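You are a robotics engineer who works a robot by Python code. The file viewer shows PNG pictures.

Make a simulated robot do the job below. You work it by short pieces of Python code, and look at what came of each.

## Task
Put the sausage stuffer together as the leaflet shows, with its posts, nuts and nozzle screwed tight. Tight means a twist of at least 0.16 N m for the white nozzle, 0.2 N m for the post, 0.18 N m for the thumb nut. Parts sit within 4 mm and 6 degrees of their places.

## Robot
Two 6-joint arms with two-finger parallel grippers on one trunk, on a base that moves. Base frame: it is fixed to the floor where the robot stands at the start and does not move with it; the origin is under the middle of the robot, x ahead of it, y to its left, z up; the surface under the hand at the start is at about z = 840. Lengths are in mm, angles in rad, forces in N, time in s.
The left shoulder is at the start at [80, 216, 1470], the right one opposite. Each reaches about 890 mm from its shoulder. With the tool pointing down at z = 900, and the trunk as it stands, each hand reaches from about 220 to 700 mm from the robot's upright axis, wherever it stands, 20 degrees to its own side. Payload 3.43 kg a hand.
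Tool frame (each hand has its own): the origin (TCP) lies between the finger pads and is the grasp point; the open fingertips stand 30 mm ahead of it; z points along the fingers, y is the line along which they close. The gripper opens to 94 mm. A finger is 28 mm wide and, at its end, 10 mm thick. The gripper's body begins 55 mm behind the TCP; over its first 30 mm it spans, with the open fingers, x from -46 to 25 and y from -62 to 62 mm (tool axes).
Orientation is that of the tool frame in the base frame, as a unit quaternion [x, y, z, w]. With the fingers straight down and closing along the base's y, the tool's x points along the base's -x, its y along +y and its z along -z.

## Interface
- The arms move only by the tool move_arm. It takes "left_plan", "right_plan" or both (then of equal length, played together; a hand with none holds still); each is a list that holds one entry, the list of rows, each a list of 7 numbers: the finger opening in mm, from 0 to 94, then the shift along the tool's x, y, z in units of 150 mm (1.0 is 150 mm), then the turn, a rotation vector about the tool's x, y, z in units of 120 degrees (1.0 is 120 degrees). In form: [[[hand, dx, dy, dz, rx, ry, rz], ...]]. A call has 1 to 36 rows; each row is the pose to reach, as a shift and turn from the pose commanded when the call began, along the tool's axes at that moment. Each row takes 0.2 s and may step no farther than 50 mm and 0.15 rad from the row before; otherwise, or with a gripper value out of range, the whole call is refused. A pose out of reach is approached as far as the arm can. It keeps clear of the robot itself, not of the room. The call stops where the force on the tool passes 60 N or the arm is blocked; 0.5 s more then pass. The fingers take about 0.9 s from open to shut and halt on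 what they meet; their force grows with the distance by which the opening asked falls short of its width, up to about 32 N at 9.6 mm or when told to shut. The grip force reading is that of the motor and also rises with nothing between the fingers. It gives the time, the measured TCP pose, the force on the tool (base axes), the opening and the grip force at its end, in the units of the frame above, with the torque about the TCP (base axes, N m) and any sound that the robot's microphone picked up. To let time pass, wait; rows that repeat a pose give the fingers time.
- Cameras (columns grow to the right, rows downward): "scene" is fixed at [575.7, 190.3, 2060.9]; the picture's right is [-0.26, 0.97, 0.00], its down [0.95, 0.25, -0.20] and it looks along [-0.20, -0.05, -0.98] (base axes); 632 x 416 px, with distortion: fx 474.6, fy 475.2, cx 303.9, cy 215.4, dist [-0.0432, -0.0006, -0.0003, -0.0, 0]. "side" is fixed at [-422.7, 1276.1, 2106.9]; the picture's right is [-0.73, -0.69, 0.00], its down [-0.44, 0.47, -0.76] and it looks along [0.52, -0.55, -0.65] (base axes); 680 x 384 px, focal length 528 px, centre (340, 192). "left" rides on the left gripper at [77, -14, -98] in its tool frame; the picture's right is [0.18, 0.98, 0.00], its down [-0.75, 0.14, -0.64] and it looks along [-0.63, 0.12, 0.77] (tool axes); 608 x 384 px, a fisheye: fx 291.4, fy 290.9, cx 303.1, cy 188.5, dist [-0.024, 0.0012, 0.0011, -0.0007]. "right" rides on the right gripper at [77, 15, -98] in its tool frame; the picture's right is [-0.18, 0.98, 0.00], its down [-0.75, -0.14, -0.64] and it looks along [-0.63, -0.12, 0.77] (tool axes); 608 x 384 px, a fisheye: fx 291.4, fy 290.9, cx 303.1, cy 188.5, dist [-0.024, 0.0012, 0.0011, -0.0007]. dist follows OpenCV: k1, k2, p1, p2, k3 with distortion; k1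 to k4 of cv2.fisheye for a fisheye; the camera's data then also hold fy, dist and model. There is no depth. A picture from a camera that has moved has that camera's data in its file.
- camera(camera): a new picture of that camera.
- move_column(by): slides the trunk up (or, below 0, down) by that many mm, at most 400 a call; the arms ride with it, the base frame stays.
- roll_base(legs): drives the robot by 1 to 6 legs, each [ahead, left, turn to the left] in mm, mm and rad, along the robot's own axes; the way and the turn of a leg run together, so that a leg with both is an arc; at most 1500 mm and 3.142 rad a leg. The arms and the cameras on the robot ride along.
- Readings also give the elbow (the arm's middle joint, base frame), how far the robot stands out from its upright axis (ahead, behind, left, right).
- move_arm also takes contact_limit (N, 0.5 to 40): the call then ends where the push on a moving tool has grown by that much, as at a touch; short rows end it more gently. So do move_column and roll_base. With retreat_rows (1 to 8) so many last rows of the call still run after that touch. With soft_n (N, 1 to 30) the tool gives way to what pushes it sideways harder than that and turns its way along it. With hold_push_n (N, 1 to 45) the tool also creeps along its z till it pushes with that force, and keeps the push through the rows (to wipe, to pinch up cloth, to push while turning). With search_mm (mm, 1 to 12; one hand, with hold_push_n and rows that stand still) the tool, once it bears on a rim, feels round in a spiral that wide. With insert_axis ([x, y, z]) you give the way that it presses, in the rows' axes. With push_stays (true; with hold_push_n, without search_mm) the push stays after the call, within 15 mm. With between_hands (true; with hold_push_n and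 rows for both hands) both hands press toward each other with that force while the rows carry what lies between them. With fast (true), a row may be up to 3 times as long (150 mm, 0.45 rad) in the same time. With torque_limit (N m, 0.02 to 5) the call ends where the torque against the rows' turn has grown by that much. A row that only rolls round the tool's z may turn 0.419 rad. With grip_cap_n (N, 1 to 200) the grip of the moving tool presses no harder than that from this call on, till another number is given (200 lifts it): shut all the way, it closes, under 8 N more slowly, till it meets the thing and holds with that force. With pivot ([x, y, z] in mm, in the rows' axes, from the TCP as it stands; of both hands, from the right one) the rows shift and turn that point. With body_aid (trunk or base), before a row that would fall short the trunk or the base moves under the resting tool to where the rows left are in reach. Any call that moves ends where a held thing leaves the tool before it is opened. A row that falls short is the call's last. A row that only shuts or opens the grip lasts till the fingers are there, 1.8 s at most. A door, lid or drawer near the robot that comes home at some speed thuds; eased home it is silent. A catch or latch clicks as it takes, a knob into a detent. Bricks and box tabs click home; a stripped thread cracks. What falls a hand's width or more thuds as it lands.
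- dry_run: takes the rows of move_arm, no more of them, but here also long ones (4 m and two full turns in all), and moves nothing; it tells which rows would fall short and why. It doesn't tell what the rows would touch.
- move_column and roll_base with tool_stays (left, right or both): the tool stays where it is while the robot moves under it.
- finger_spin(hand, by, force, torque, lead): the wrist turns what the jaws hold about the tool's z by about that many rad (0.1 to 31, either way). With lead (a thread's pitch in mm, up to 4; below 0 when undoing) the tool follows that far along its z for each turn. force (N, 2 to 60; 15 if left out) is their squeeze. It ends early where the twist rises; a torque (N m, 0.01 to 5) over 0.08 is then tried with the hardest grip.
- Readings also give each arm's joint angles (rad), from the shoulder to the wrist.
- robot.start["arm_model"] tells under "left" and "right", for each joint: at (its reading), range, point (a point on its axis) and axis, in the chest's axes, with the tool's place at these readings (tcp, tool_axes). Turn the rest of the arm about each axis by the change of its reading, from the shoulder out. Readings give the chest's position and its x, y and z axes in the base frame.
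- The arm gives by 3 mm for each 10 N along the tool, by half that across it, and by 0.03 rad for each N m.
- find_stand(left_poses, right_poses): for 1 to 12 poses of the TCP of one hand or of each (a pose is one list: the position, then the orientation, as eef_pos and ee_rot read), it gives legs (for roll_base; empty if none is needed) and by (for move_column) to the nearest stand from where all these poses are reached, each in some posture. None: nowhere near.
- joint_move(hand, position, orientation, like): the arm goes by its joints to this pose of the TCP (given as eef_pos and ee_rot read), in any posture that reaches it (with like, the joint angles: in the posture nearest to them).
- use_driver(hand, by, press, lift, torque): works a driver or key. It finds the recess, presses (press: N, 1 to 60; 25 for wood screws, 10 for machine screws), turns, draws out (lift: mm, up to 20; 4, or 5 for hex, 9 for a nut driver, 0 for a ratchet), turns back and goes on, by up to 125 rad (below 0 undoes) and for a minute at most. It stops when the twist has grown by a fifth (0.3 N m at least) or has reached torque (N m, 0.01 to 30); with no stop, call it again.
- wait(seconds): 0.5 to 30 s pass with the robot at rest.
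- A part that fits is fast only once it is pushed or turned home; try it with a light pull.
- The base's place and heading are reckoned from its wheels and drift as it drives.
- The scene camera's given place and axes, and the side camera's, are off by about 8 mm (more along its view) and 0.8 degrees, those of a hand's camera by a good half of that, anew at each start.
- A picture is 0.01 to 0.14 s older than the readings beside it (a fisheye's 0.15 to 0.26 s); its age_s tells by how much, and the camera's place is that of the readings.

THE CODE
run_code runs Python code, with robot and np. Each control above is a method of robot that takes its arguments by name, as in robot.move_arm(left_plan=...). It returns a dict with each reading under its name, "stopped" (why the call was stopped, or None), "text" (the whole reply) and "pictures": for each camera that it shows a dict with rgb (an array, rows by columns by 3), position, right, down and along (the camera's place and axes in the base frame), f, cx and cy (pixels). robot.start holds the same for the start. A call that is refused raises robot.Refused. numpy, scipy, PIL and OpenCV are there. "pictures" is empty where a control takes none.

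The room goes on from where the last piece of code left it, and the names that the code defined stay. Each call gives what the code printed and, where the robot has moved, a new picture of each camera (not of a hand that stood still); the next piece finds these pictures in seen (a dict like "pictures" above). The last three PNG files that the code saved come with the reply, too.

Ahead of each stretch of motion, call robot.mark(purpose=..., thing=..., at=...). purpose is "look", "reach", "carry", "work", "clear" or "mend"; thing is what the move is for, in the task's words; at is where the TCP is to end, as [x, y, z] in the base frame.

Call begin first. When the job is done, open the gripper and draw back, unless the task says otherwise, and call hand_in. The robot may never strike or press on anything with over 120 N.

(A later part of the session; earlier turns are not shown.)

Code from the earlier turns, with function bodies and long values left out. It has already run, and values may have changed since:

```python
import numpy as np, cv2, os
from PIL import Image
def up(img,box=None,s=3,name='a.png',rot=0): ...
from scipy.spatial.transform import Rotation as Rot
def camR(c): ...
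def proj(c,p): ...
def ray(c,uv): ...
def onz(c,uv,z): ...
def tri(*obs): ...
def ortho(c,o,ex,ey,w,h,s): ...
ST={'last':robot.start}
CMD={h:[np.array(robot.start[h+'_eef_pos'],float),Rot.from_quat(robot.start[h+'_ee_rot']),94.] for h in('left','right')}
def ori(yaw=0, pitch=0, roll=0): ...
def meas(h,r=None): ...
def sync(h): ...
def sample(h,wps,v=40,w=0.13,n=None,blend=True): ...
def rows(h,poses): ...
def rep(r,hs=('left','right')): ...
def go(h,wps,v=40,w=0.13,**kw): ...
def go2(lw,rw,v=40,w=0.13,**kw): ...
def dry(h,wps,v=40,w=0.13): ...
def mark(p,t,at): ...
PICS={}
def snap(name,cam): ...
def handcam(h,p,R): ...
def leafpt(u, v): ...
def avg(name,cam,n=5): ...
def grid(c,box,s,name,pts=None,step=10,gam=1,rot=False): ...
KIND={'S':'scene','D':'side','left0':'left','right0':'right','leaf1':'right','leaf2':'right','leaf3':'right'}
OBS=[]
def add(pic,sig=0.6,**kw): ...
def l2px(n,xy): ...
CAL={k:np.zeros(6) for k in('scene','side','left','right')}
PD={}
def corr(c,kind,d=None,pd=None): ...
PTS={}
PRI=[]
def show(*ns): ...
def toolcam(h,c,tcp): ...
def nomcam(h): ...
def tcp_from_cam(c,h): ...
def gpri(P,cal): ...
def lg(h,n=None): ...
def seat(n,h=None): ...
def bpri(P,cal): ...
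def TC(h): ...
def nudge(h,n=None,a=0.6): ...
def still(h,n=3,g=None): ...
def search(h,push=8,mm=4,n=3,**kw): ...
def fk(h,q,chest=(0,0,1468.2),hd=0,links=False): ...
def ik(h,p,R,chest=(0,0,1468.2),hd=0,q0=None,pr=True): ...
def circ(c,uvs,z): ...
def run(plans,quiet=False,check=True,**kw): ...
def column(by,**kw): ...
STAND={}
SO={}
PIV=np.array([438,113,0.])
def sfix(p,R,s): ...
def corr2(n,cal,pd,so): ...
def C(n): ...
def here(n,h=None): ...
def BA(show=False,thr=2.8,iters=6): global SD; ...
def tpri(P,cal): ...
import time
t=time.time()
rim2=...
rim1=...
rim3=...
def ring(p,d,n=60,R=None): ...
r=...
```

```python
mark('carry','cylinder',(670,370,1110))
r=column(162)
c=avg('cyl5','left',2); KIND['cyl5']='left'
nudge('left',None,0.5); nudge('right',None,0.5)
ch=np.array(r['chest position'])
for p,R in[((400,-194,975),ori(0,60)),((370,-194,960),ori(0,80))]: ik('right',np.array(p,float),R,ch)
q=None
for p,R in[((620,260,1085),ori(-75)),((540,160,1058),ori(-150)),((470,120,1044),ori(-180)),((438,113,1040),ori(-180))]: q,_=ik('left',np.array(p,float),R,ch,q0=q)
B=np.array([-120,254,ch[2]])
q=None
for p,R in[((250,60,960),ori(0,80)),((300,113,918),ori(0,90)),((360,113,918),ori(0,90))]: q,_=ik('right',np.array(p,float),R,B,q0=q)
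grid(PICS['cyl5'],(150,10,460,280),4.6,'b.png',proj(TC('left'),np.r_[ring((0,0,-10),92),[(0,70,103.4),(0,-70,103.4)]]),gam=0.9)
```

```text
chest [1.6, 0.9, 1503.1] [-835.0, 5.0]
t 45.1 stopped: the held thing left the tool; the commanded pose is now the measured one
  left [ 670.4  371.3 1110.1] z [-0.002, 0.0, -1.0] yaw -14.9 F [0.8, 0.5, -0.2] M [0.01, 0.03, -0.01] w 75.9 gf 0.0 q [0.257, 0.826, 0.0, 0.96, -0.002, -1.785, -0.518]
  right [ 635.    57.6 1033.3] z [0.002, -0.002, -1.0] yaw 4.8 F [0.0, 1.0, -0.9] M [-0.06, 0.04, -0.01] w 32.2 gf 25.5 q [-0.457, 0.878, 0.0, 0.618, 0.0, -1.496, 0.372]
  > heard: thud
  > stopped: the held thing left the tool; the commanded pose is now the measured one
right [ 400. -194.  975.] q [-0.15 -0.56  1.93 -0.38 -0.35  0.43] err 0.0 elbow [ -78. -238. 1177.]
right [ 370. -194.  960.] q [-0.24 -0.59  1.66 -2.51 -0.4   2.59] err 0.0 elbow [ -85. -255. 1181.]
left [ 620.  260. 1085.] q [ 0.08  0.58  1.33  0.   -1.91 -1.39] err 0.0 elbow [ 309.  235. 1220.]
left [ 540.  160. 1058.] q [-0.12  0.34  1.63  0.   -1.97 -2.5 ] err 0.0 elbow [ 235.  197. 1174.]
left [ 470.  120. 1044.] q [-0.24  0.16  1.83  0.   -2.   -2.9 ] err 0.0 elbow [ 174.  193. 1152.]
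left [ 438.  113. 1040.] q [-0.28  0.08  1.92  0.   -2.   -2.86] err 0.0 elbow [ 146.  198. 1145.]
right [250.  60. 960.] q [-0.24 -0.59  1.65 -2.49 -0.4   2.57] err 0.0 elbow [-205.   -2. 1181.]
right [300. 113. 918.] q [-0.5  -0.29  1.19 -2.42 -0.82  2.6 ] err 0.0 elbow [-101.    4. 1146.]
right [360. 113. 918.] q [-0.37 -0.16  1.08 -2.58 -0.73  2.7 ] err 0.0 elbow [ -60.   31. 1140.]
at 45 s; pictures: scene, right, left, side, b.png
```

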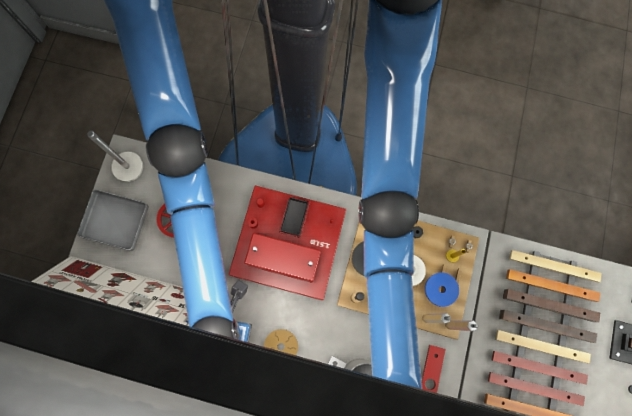

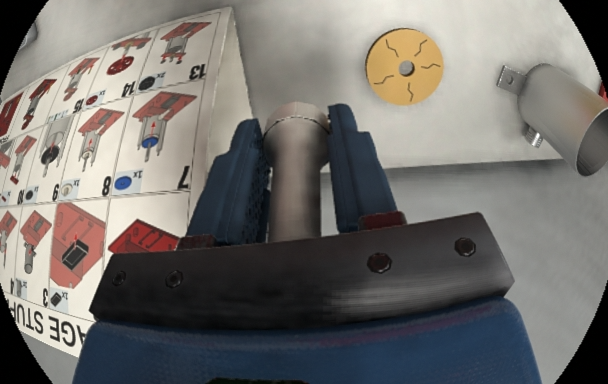

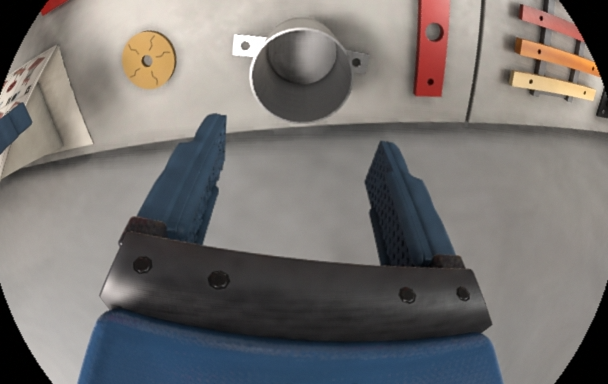

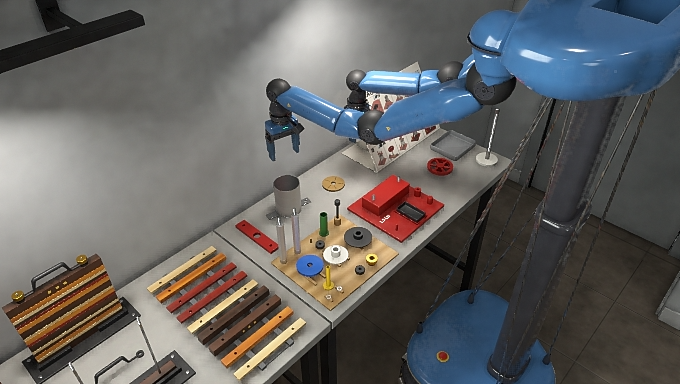

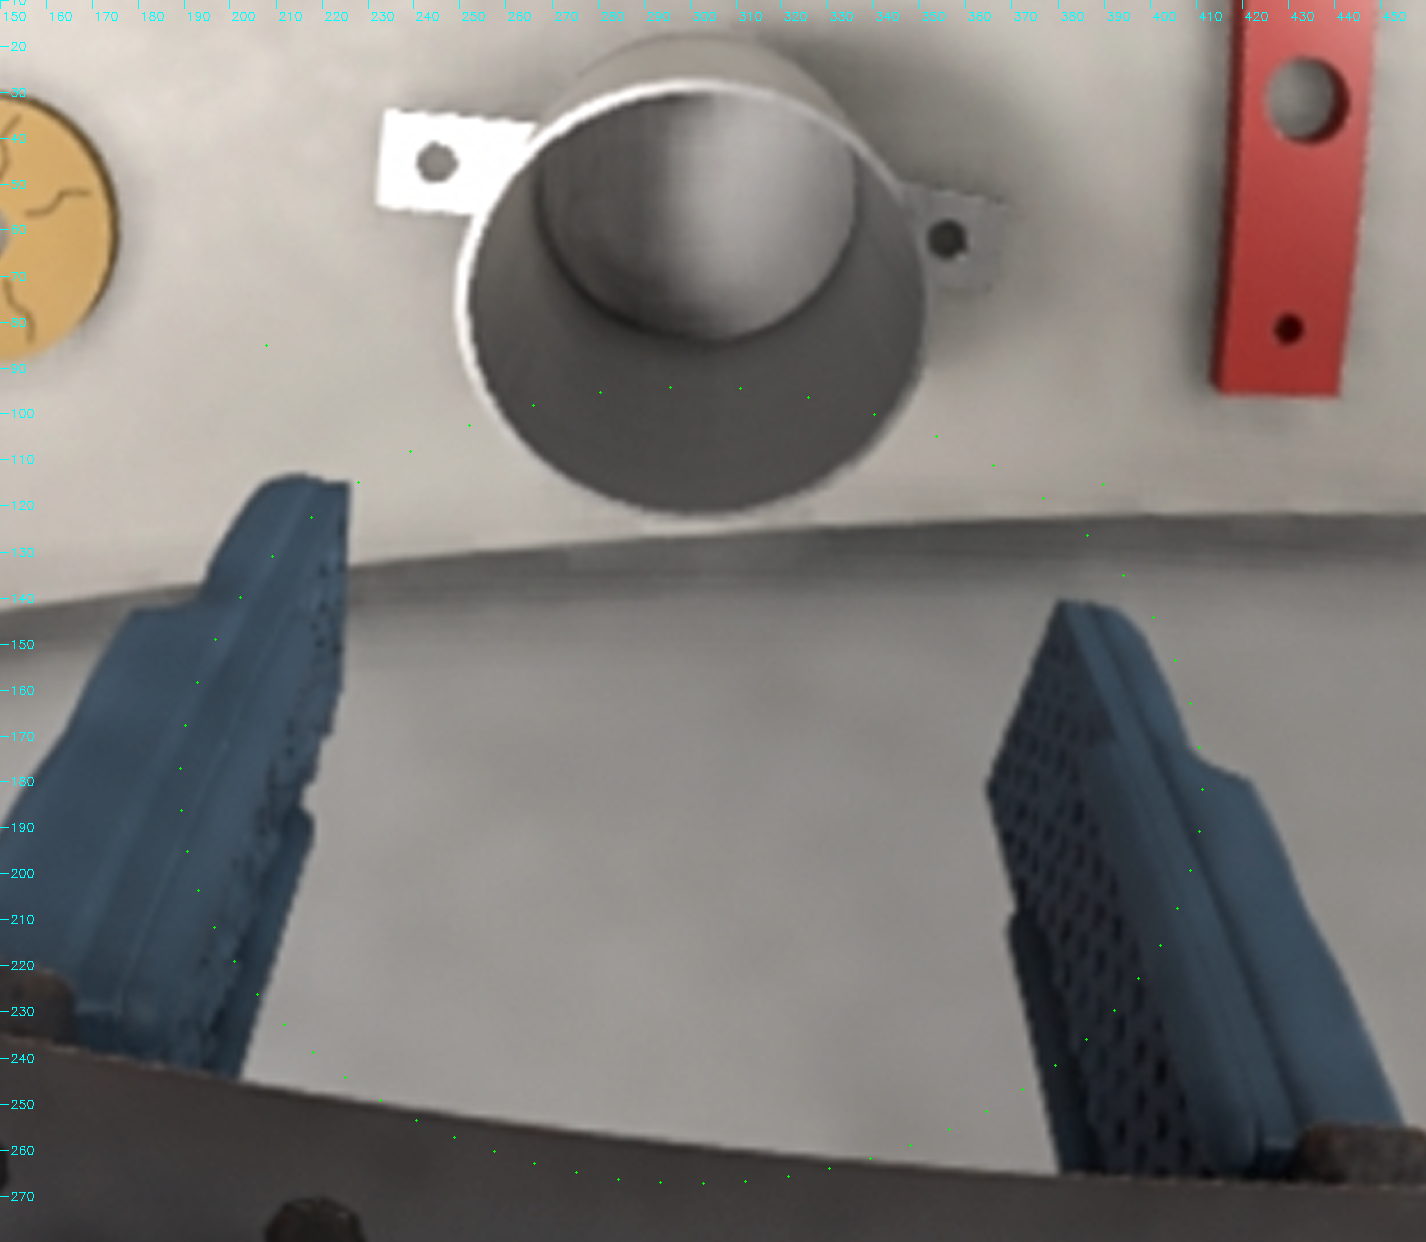

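```python
add('cyl5',0.6,earR2=(245,45.2),earL2=(356,62.2),barC=(434.3,31.7),barF=(430.3,81.4),cork=(146.7,60.7))
BA(); cc=C('cyl5'); eR=onz(cc,(245,45.2),844.6); eL=onz(cc,(356,62.2),844.6); print(eR,eL,(eR+eL)/2,np.degrees(np.arctan2(*(eL-eR)[[1,0]])),np.linalg.norm(eL-eR))
rim5=[(249.3,74),(254,53),(272,33.5),(299,27),(323,33),(342,50),(353,78),(345,101),(325,117.5),(301,123),(276,117),(257,100)]
for z in(956,960,964): print(z,circ(cc,rim5,z))
c=avg('noz4','right',3); KIND['noz4']='right'
grid(c,(470,40,608,200),8,'a.png',gam=0.9)
grid(avg('D3','side',5),(255,110,325,230),10,'b.png')
```

```text
cost 126 n 728 [('cyl3', 'cork', [-1.7, 1.0])]
[655.32 303.06 844.6 ] [689.02 439.14 844.6 ] [672.17 371.1  844.6 ] 76.0920358008282 140.188688237238
956 (array([670.9, 370.9]), np.float64(92.1), array([-0.6,  0.5,  1.3,  0.3, -0.7, -1.8,  0.7,  0.7,  0.2,  0.1, -0.3, -0.7]))
960 (array([669.6, 371.1]), np.float64(90.6), array([-0.5,  0.5,  1.3,  0.3, -0.7, -1.8,  0.7,  0.7,  0.2,  0.1, -0.3, -0.7]))
964 (array([668.4, 371.2]), np.float64(89.1), array([-0.5,  0.5,  1.3,  0.3, -0.7, -1.7,  0.7,  0.7,  0.2,  0.1, -0.3, -0.7]))
at 45 s; pictures: a.png, b.png
```

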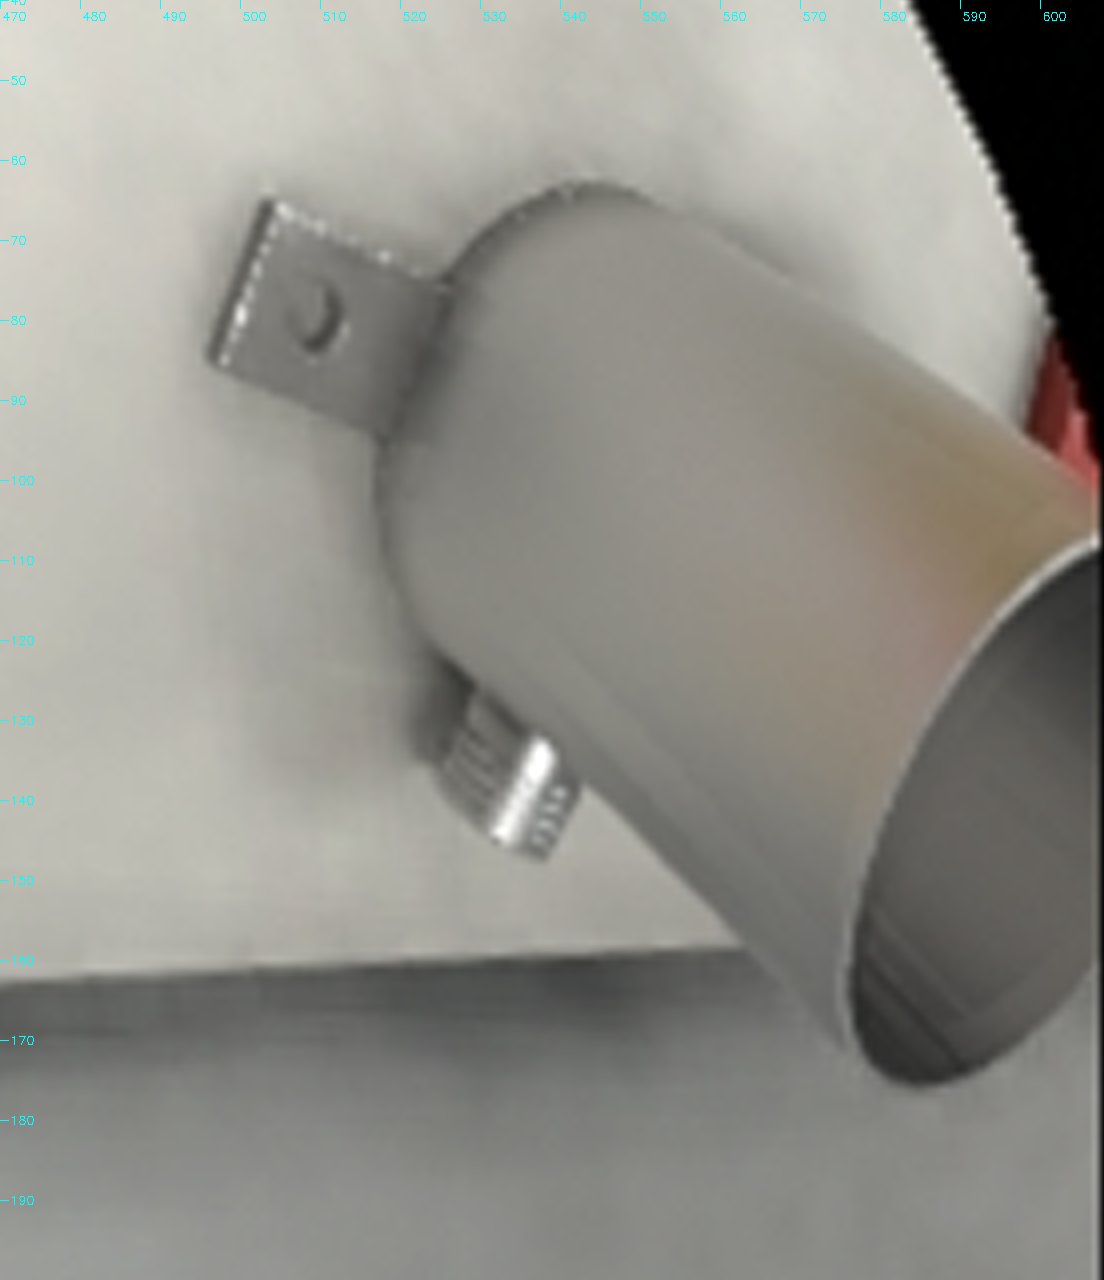

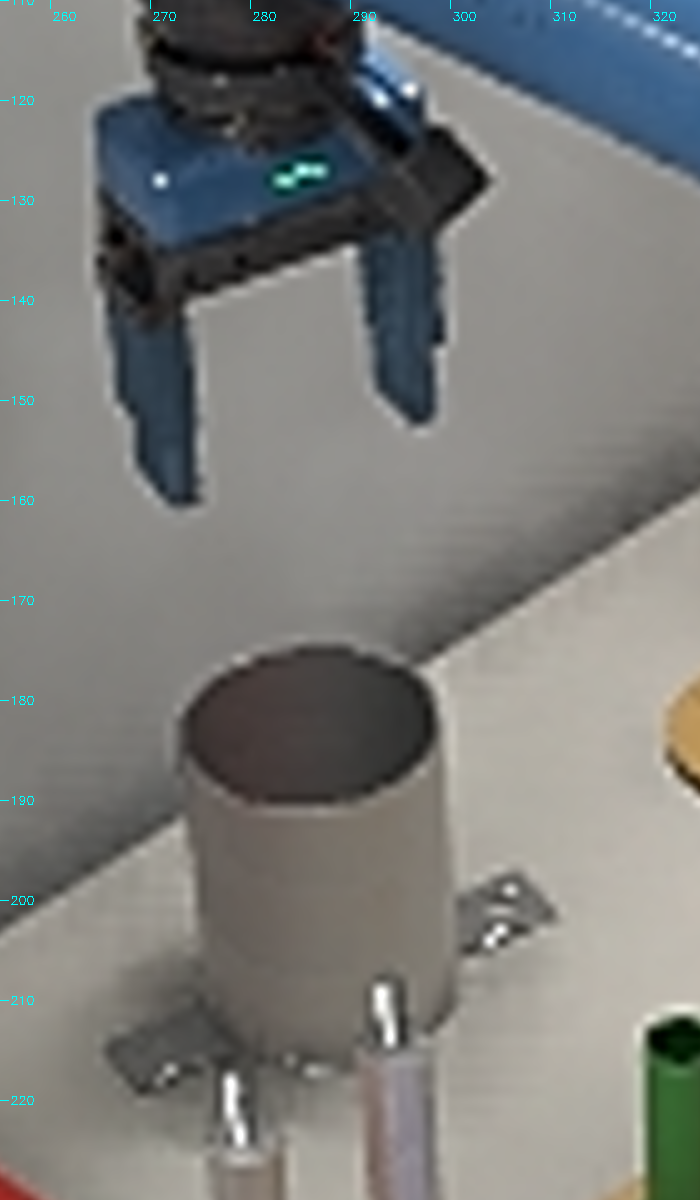

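```python
cc0=np.array([671.5,371.1,0]); a=np.radians(206); pg=cc0+43.7*np.array([np.cos(a),np.sin(a),0])
mark('mend','cylinder',pg+[0,0,945])
r=go('left',[(pg+[0,0,1005],ori(-64),34)],v=30,w=0.14,quiet=True)
r=go('left',[(pg+[0,0,945],None,30,15)],contact_limit=8)
assert not r['stopped']
c=avg('cyl6','left',2); KIND['cyl6']='left'
r=go('left',[(None,None,0)]*3)
c=avg('cyl7','left',2); KIND['cyl7']='left'
mark('carry','cylinder',pg+[0,0,955])
r=go('left',[(pg+[0,0,955],None,0,5),(None,),(None,),(None,),(None,)])
c=avg('cyl8','left',2); KIND['cyl8']='left'
r=robot.wait(seconds=1.5); ST['last']=r; rep(r,['left'])
c=avg('cyl9','left',2); KIND['cyl9']='left'
for n,f in(('cyl7','a.png'),('cyl8','b.png'),('cyl9','c.png')): grid(PICS[n],(220,0,520,260),4,f,gam=0.9)
```

```text
t 49.8 stopped: None
  left [630.8 353.2 946.4] z [0.004, 0.002, -1.0] yaw -64.2 F [0.6, 0.2, 0.7] M [-0.01, -0.02, -0.05] w 29.9 gf 0.1 q [0.246, 0.703, 0.0, 0.674, 0.0, -1.372, -1.367]
  > left joints allow a turn about the tool's z of: [1.571, -4.363]
t 51.2 stopped: None
  left [630.4 352.8 946.6] z [0.0, 0.0, -1.0] yaw -64.3 F [-0.1, -0.3, -0.4] M [-0.02, 0.08, -0.09] w 5.7 gf 32.1 q [0.246, 0.703, 0.0, 0.674, 0.0, -1.374, -1.368]
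  > left_mean force: [0.24, -0.07, -0.01]
  > right_mean force: [0.08, -0.01, -0.1]
  > left joints allow a turn about the tool's z of: [1.571, -4.363]
t 52.7 stopped: None
  left [633.5 353.6 956.8] z [-0.004, 0.0, -1.0] yaw -64.2 F [-0.6, 0.0, -6.5] M [-0.09, 0.26, 0.0] w 5.7 gf 32.1 q [0.244, 0.695, 0.0, 0.724, 0.0, -1.422, -1.365]
  > left_mean force: [-0.15, -0.07, -6.05]
  > right_mean force: [0.09, -0.05, -0.14]
  > left joints allow a turn about the tool's z of: [1.571, -4.363]
t 54.2 stopped: None
  left [631.2 353.3 957.1] z [0.003, 0.001, -1.0] yaw -64.3 F [-0.5, 0.7, -5.9] M [-0.08, 0.3, -0.01] w 5.6 gf 31.9 q [0.244, 0.688, 0.0, 0.735, 0.0, -1.419, -1.365]
  > left_mean force: [-0.07, 0.34, -6.1]
  > right_mean force: [0.05, -0.3, -0.16]
at 54 s; pictures: scene, left, side, a.png, b.png, c.png
```

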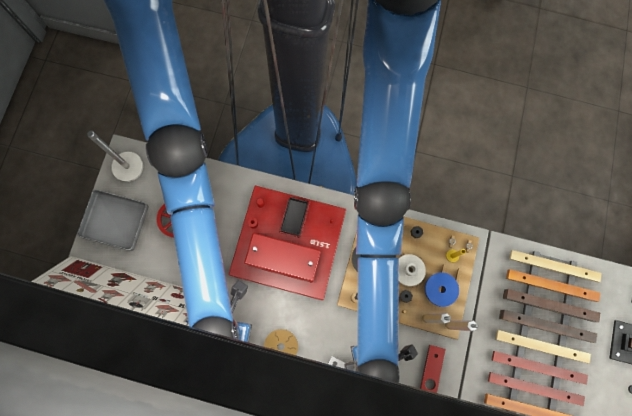

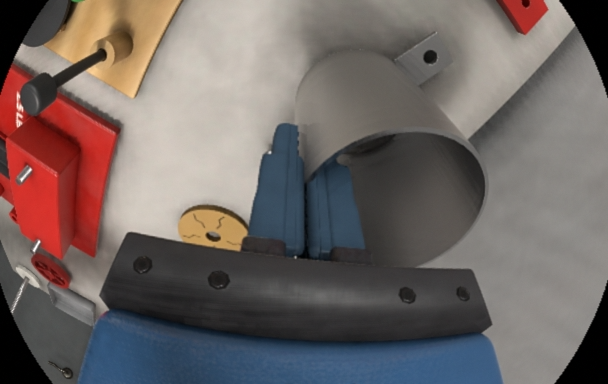

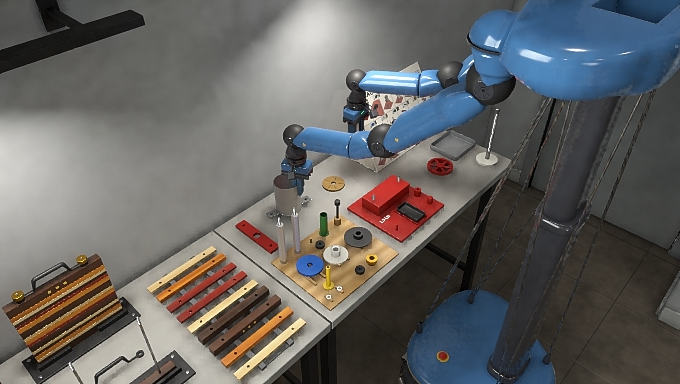

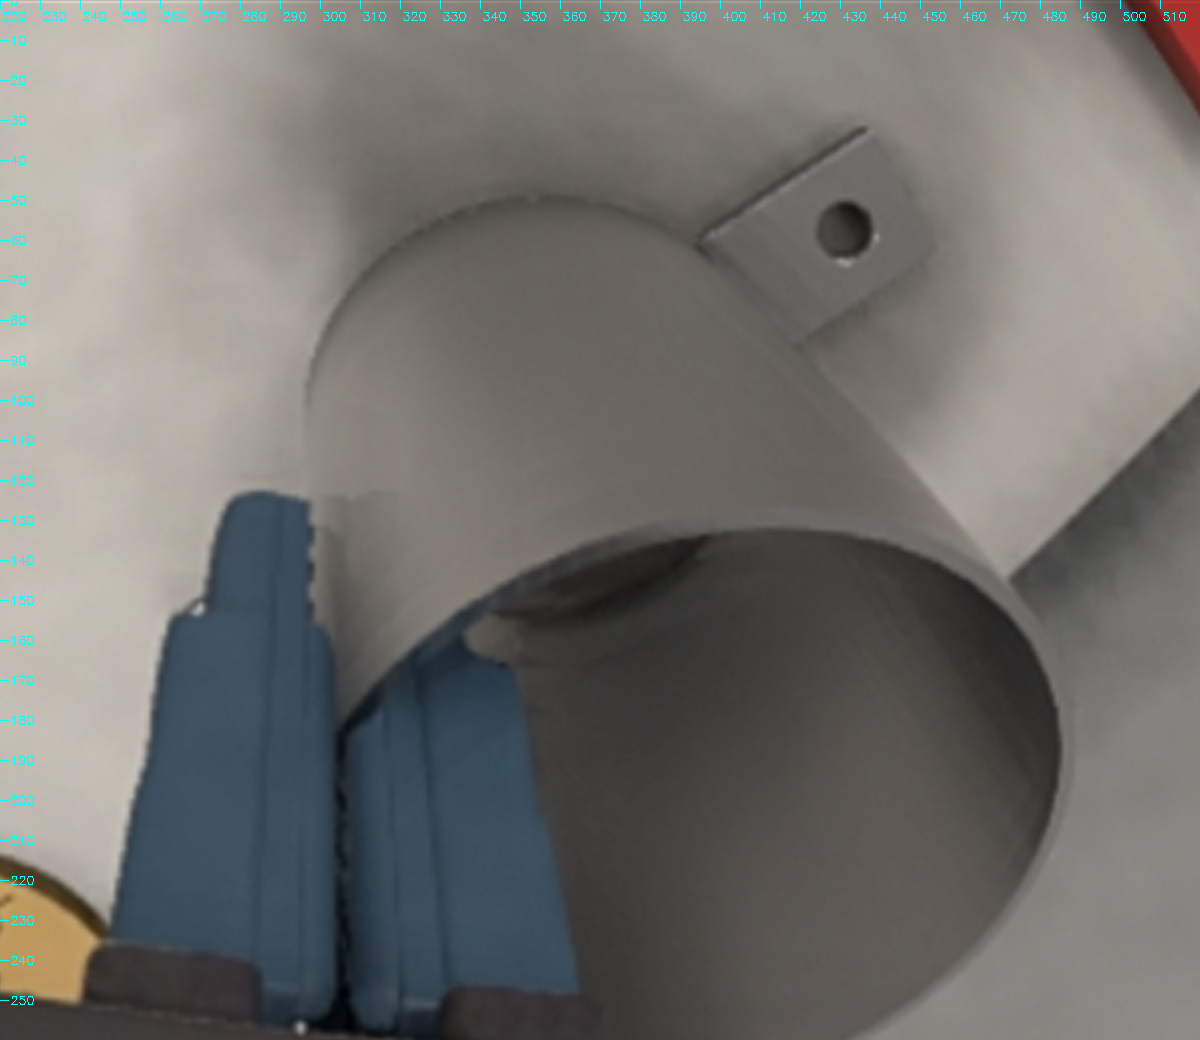

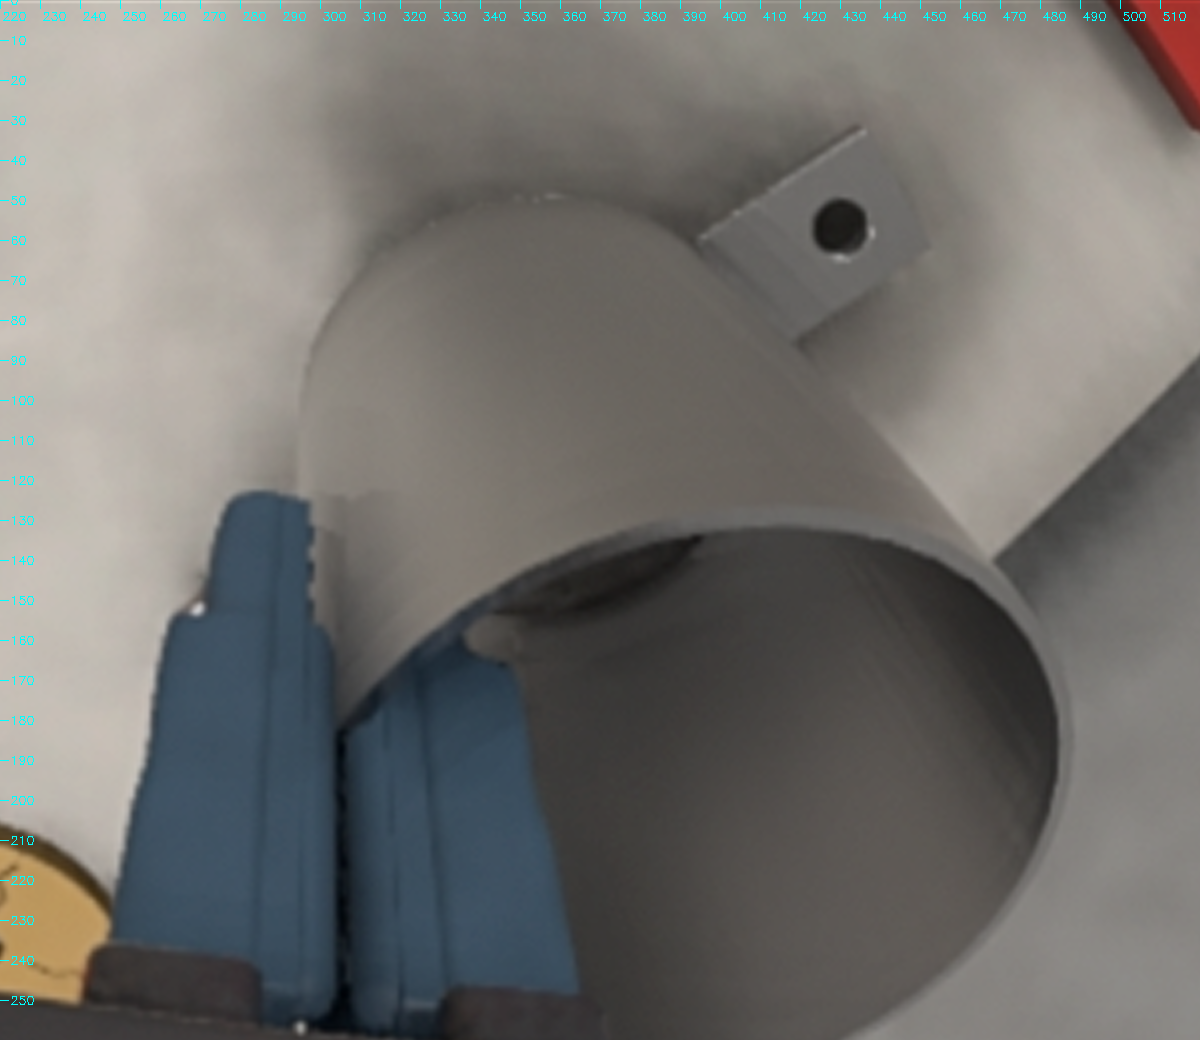

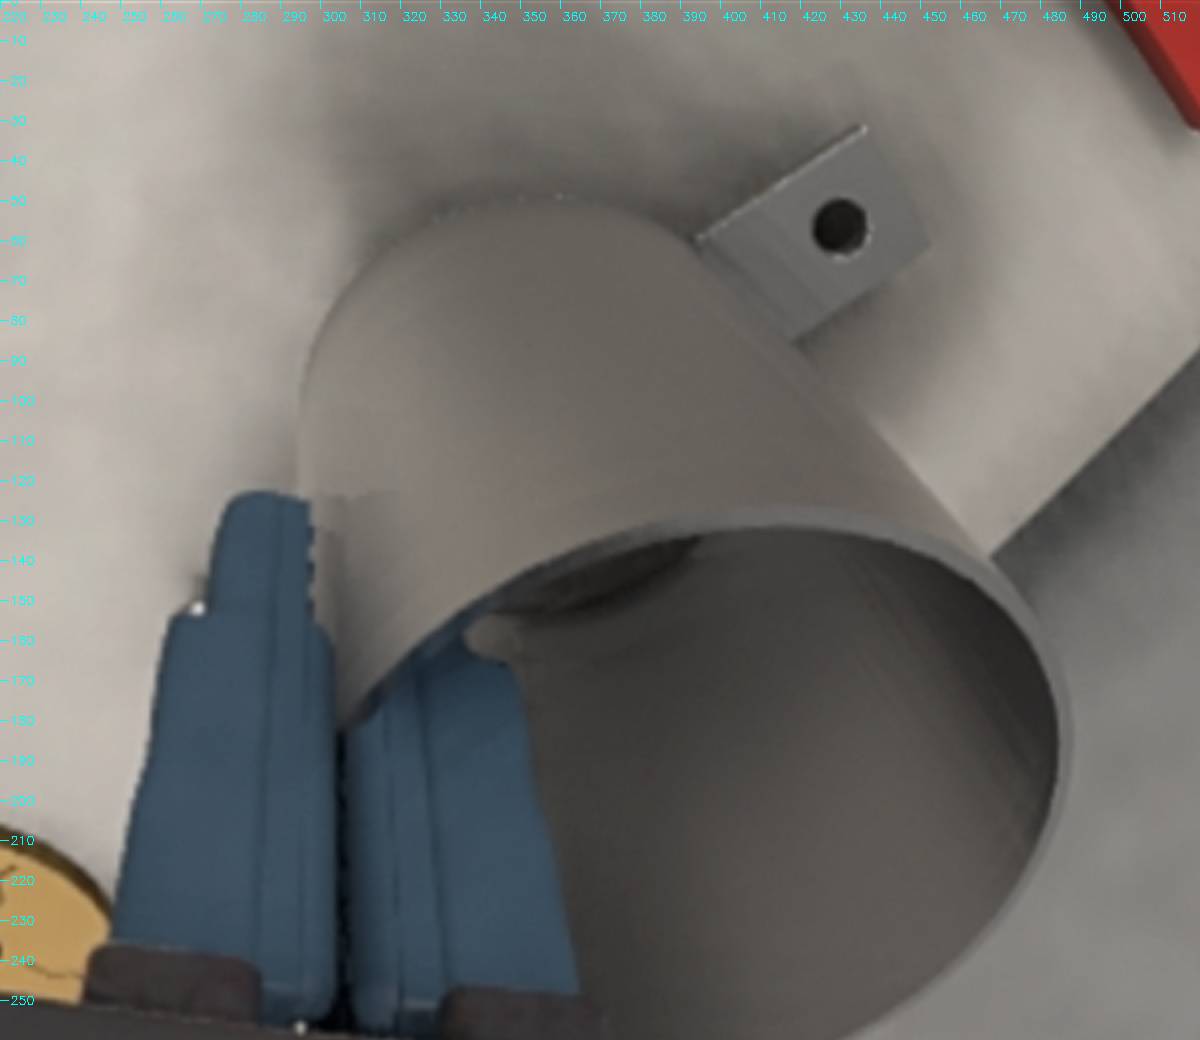

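```python
def chain(h,wps,chest=None,v=40,w=0.13,every=3):
    ch=np.array(ST['last']['chest position']) if chest is None else np.array(chest,float); q=None
    ps=sample(h,wps,v,w)
    for i,(p,R,g) in enumerate(ps): q,e=ik(h,p,R,ch,q0=q,pr=(i%every==0 or i==len(ps)-1))
    return q
wp=[((565,10,1030),ori(3,8)),((500,-150,1010),ori(0,25)),((455,-215,992),ori(0,45)),((380,-215,975),ori(0,90))]
chain('right',wp)
mark('carry','white nozzle',(380,-215,975))
r=go('right',wp)
c=avg('cyl10','left',2); KIND['cyl10']='left'
t=TC('left'); print('ear',onz(t,(430,56.5),102.2))
rimh=[(306,179),(340,151),(375,134),(412,127),(450,133.5),(478,155),(488.5,188),(478,220),(450,249)]
for z in(-11,-13,-15): print(z,circ(t,rimh,z))
bot=[(295,100),(303,77),(325,56),(355,48.5),(380,52.5)]
print(circ(t,bot,106.5))
grid(PICS['cyl10'],(220,0,520,260),4,'a.png',proj(t,np.r_[ring((0,44,-13),90),ring((0,44,106.5),90)]),gam=0.9)
```

```text
right [ 611.   41. 1032.] q [-0.46  0.69  0.96 -0.02 -1.61  0.38] err 0.0 elbow [ 314. -100. 1249.]
right [ 552.  -22. 1026.] q [-0.42  0.34  1.51 -0.07 -1.67  0.36] err 0.0 elbow [ 223. -152. 1175.]
right [ 513. -118. 1014.] q [-0.26  0.05  1.83 -0.09 -1.51  0.24] err 0.0 elbow [ 134. -201. 1144.]
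right [ 470. -193.  998.] q [-0.08 -0.26  1.99 -0.06 -1.07  0.09] err 0.0 elbow [  25. -220. 1144.]
right [ 434. -215.  987.] q [ 0.   -0.48  1.95  0.   -0.46 -0.  ] err 0.0 elbow [ -52. -215. 1165.]
right [ 401. -215.  980.] q [ 0.   -0.56  1.75 -0.01  0.16  0.01] err 0.0 elbow [ -80. -215. 1178.]
right [ 380. -215.  975.] q [ 0.   -0.54  1.55 -0.    0.56  0.  ] err 0.0 elbow [ -74. -215. 1175.]
t 58.8 stopped: None
  right [ 377.7 -216.1  978. ] z [1.0, 0.0, -0.006] yaw -0.0 F [0.5, 0.0, -0.1] M [-0.01, -0.04, -0.01] w 32.2 gf 25.1 q [0.007, -0.553, 0.0, 1.573, -0.014, 0.548, 0.014]
  > right joints allow a turn about the tool's z of: [2.967, -2.967]
ear [ 54.91  84.83 102.2 ]
-11 (array([-1.5, 43.9]), np.float64(90.8), array([ 0.8, -0.5, -0.3, -0. , -0.1, -0.1,  0.5,  0.4, -0.6]))
-13 (array([ 0.3, 42.6]), np.float64(88.7), array([ 0.7, -0.5, -0.3, -0. , -0.1, -0.1,  0.5,  0.4, -0.6]))
-15 (array([ 2.2, 41.3]), np.float64(86.6), array([ 0.7, -0.5, -0.3, -0. , -0.1, -0.1,  0.5,  0.4, -0.6]))
(array([-0.6, 42.7]), np.float64(93.2), array([-0. , -0. ,  0.2, -0.3,  0.1]))
at 59 s; pictures: scene, right, side, a.png
```

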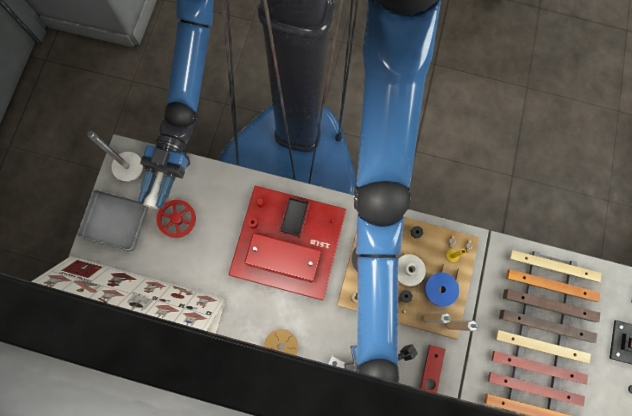

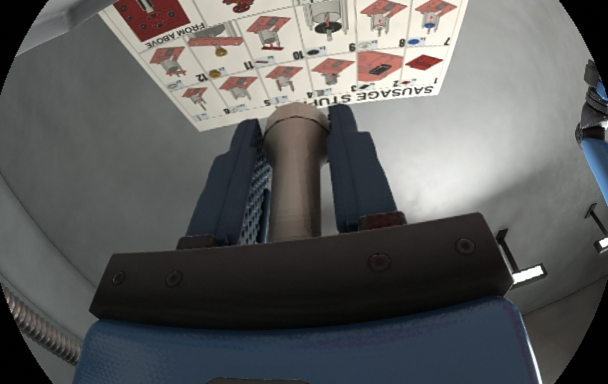

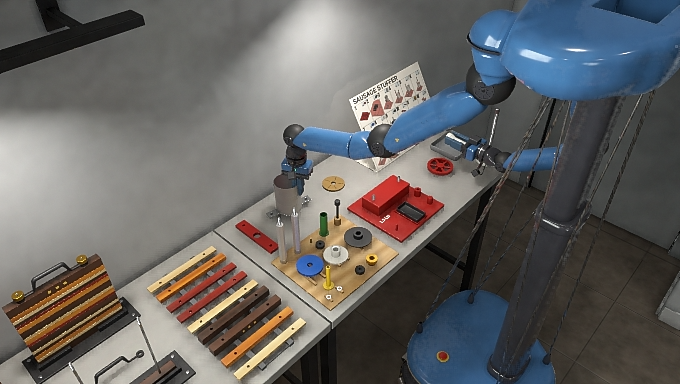

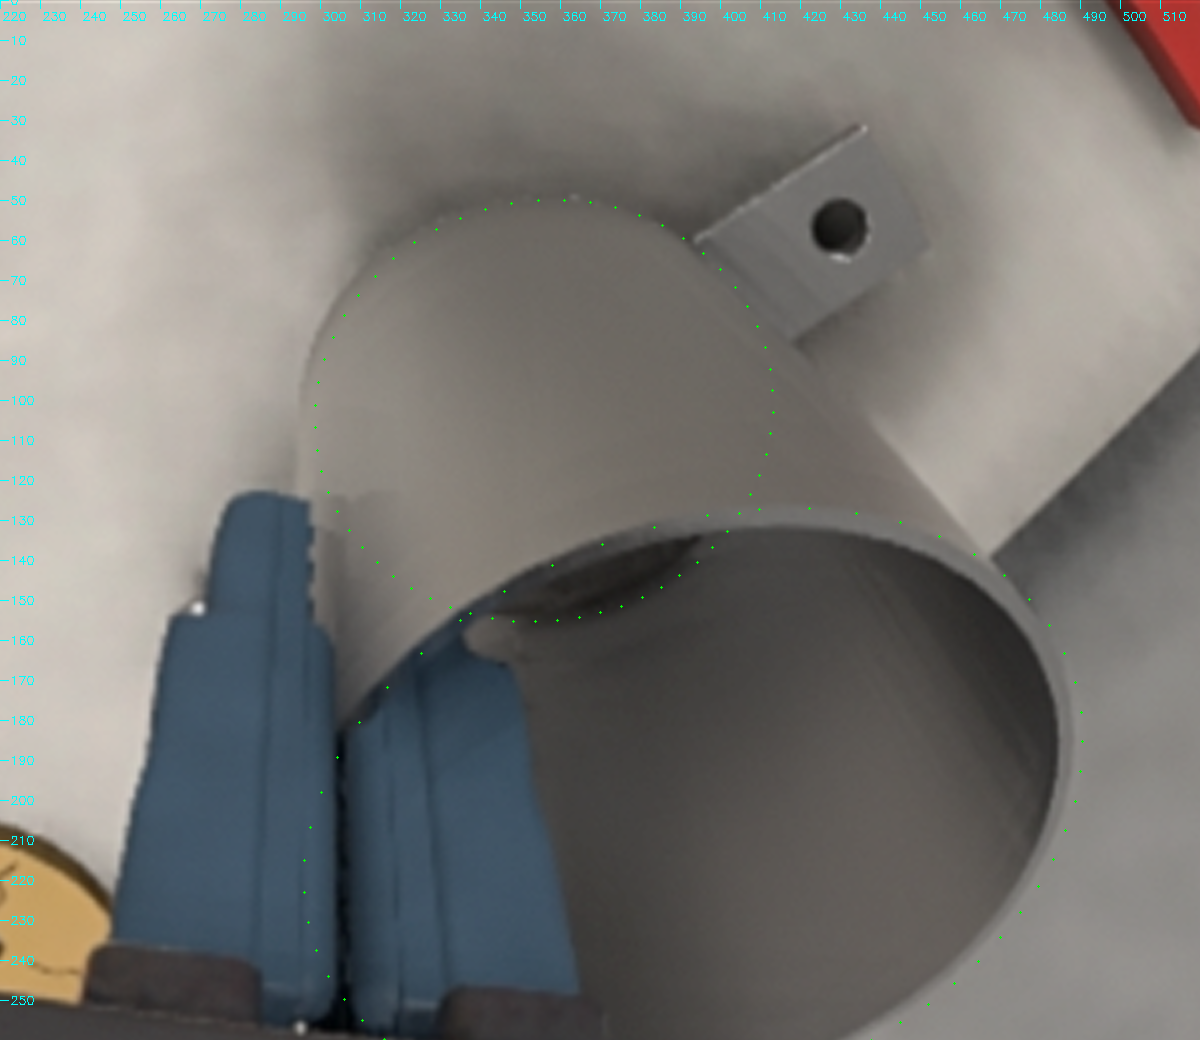

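```python
t=TC('left')
a,b=onz(t,(394,59.7),102.2),onz(t,(436.3,31.7),102.2); print('edge dir',np.degrees(np.arctan2(*(b-a)[[1,0]])),a,b)
a,b=onz(t,(418.5,85),102.2),onz(t,(453,62),102.2); print('edge2 dir',np.degrees(np.arctan2(*(b-a)[[1,0]])),a,b)
print([onz(C('S'),uv,840).round(1) for uv in[(114,134),(240,166),(360,197.3),(490,230)]])
ims=[grid(PICS[n],bx,9,None,gam=0.9) for n,bx in(('noz1',(490,70,550,130)),('noz2',(545,120,605,180)),('right0',(485,120,545,180)),('noz3',(548,190,608,250)),('noz4',(505,105,565,165)),('cyl6',(400,25,460,85)))]
Image.fromarray(np.vstack([np.hstack(ims[:3]),np.hstack(ims[3:])])).save('a.png')
grid(PICS['cyl10'],(380,20,470,100),14,'b.png',gam=1.2)
```

```text
edge dir 38.763495592076204 [ 44.07  58.74 102.2 ] [ 74.78  83.39 102.2 ]
edge2 dir 38.55303736366831 [ 30.61  83.66 102.2 ] [ 57.26 104.9  102.2 ]
[array([ 223.1, -430.3,  840. ]), array([223.3, -67.1, 840. ]), array([225.2, 266.6, 840. ]), array([223.5, 620.7, 840. ])]
at 59 s; pictures: a.png, b.png
```

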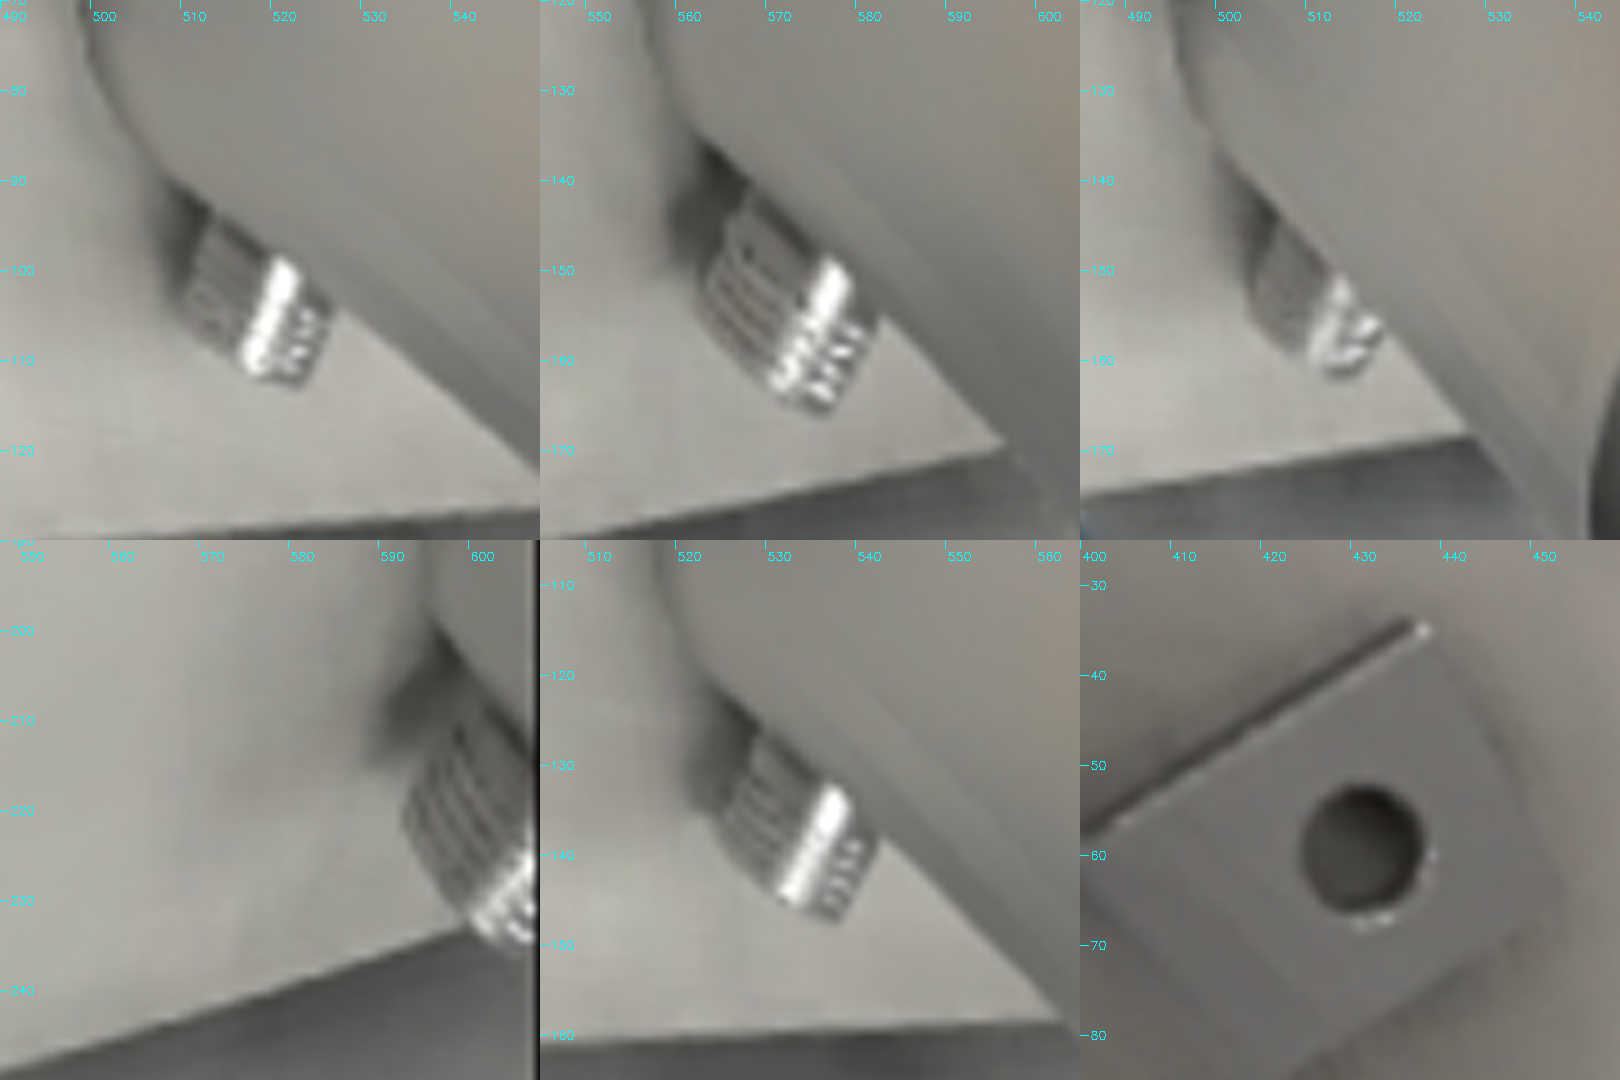

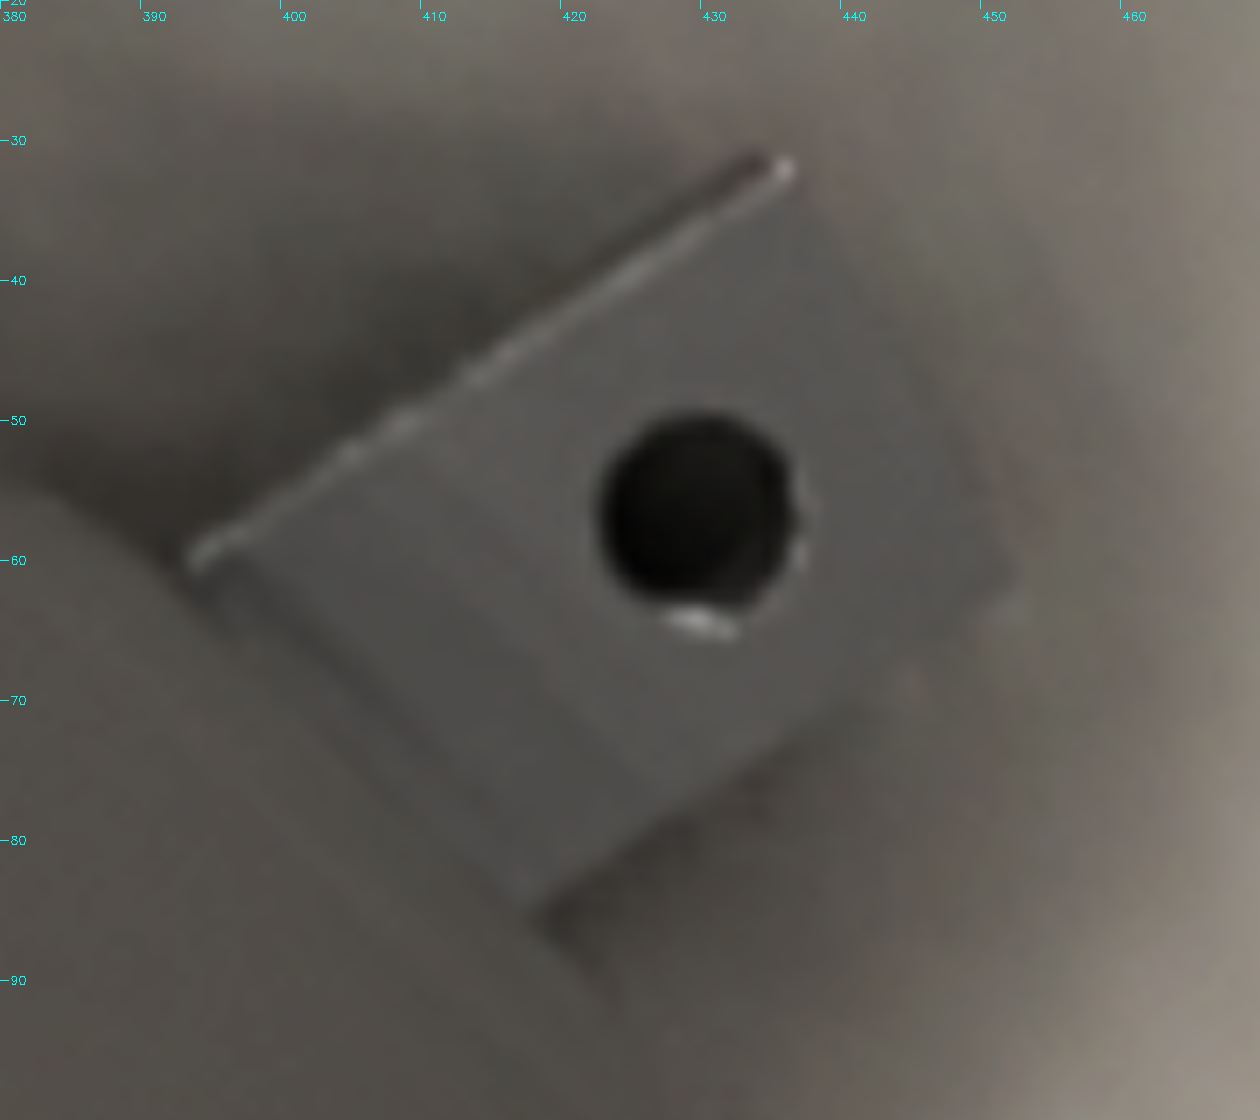

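```python
nudge('left','cyl10',0.5)
offc=np.array([0.2,41.1,0])
def cyl_wp(cx,cy,z,yaw):
    R=ori(yaw); return (np.array([cx,cy,z])-R.apply(offc),R,0)
c0=CMD['left'][0]+CMD['left'][1].apply(offc); print(c0)
from scipy.interpolate import PchipInterpolator as PI
tt=[0,.17,.45,.78,1]; X=PI(tt,[c0[0],662,610,480,438.2]); Y=PI(tt,[c0[1],352,225,122,112.65]); Z=PI(tt,[c0[2],1010,1045,1044,1040]); W=PI(tt,[-64,-48,12,94,128.65])
ps=[cyl_wp(X(u),Y(u),Z(u),float(W(u))) for u in np.linspace(0,1,33)[1:]]
mark('carry','cylinder',ps[-1][0]-[0,0,33])
r=run({'left':ps})
c=avg('cyl11','left',3); KIND['cyl11']='left'; lg('left','cyl11')
grid(c,(220,0,608,260),4,'a.png',proj(C('cyl11'),[PTS[n] for n in('studR','studL','sock','pegG','bNR','bFR','pFR','pNR','pegY')]),gam=0.9)
```

```text
[668.69 370.83 955.61]
Traceback (most recent call last):
  File "code35", line 11, in <module>
    r=run({'left':ps})
  File "code25", line 6, in run
    if 'every row is in reach' not in d['text']: raise RuntimeError('DRY: '+d['text'])
                                                 ^^^^^^^^^^^^^^^^^^^^^^^^^^^^^^^^^^^^^
RuntimeError: DRY: left hand would fall short: row 30, 31, 32 (row 30: joint 5, 6 at its end (1 is at the shoulder); short by 2.0 mm and 0.977 rad; another posture of the arm reaches the last pose; with body_aid the robot looks for a place from which the rows are in reach)
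at 59 s; pictures: scene, side
```

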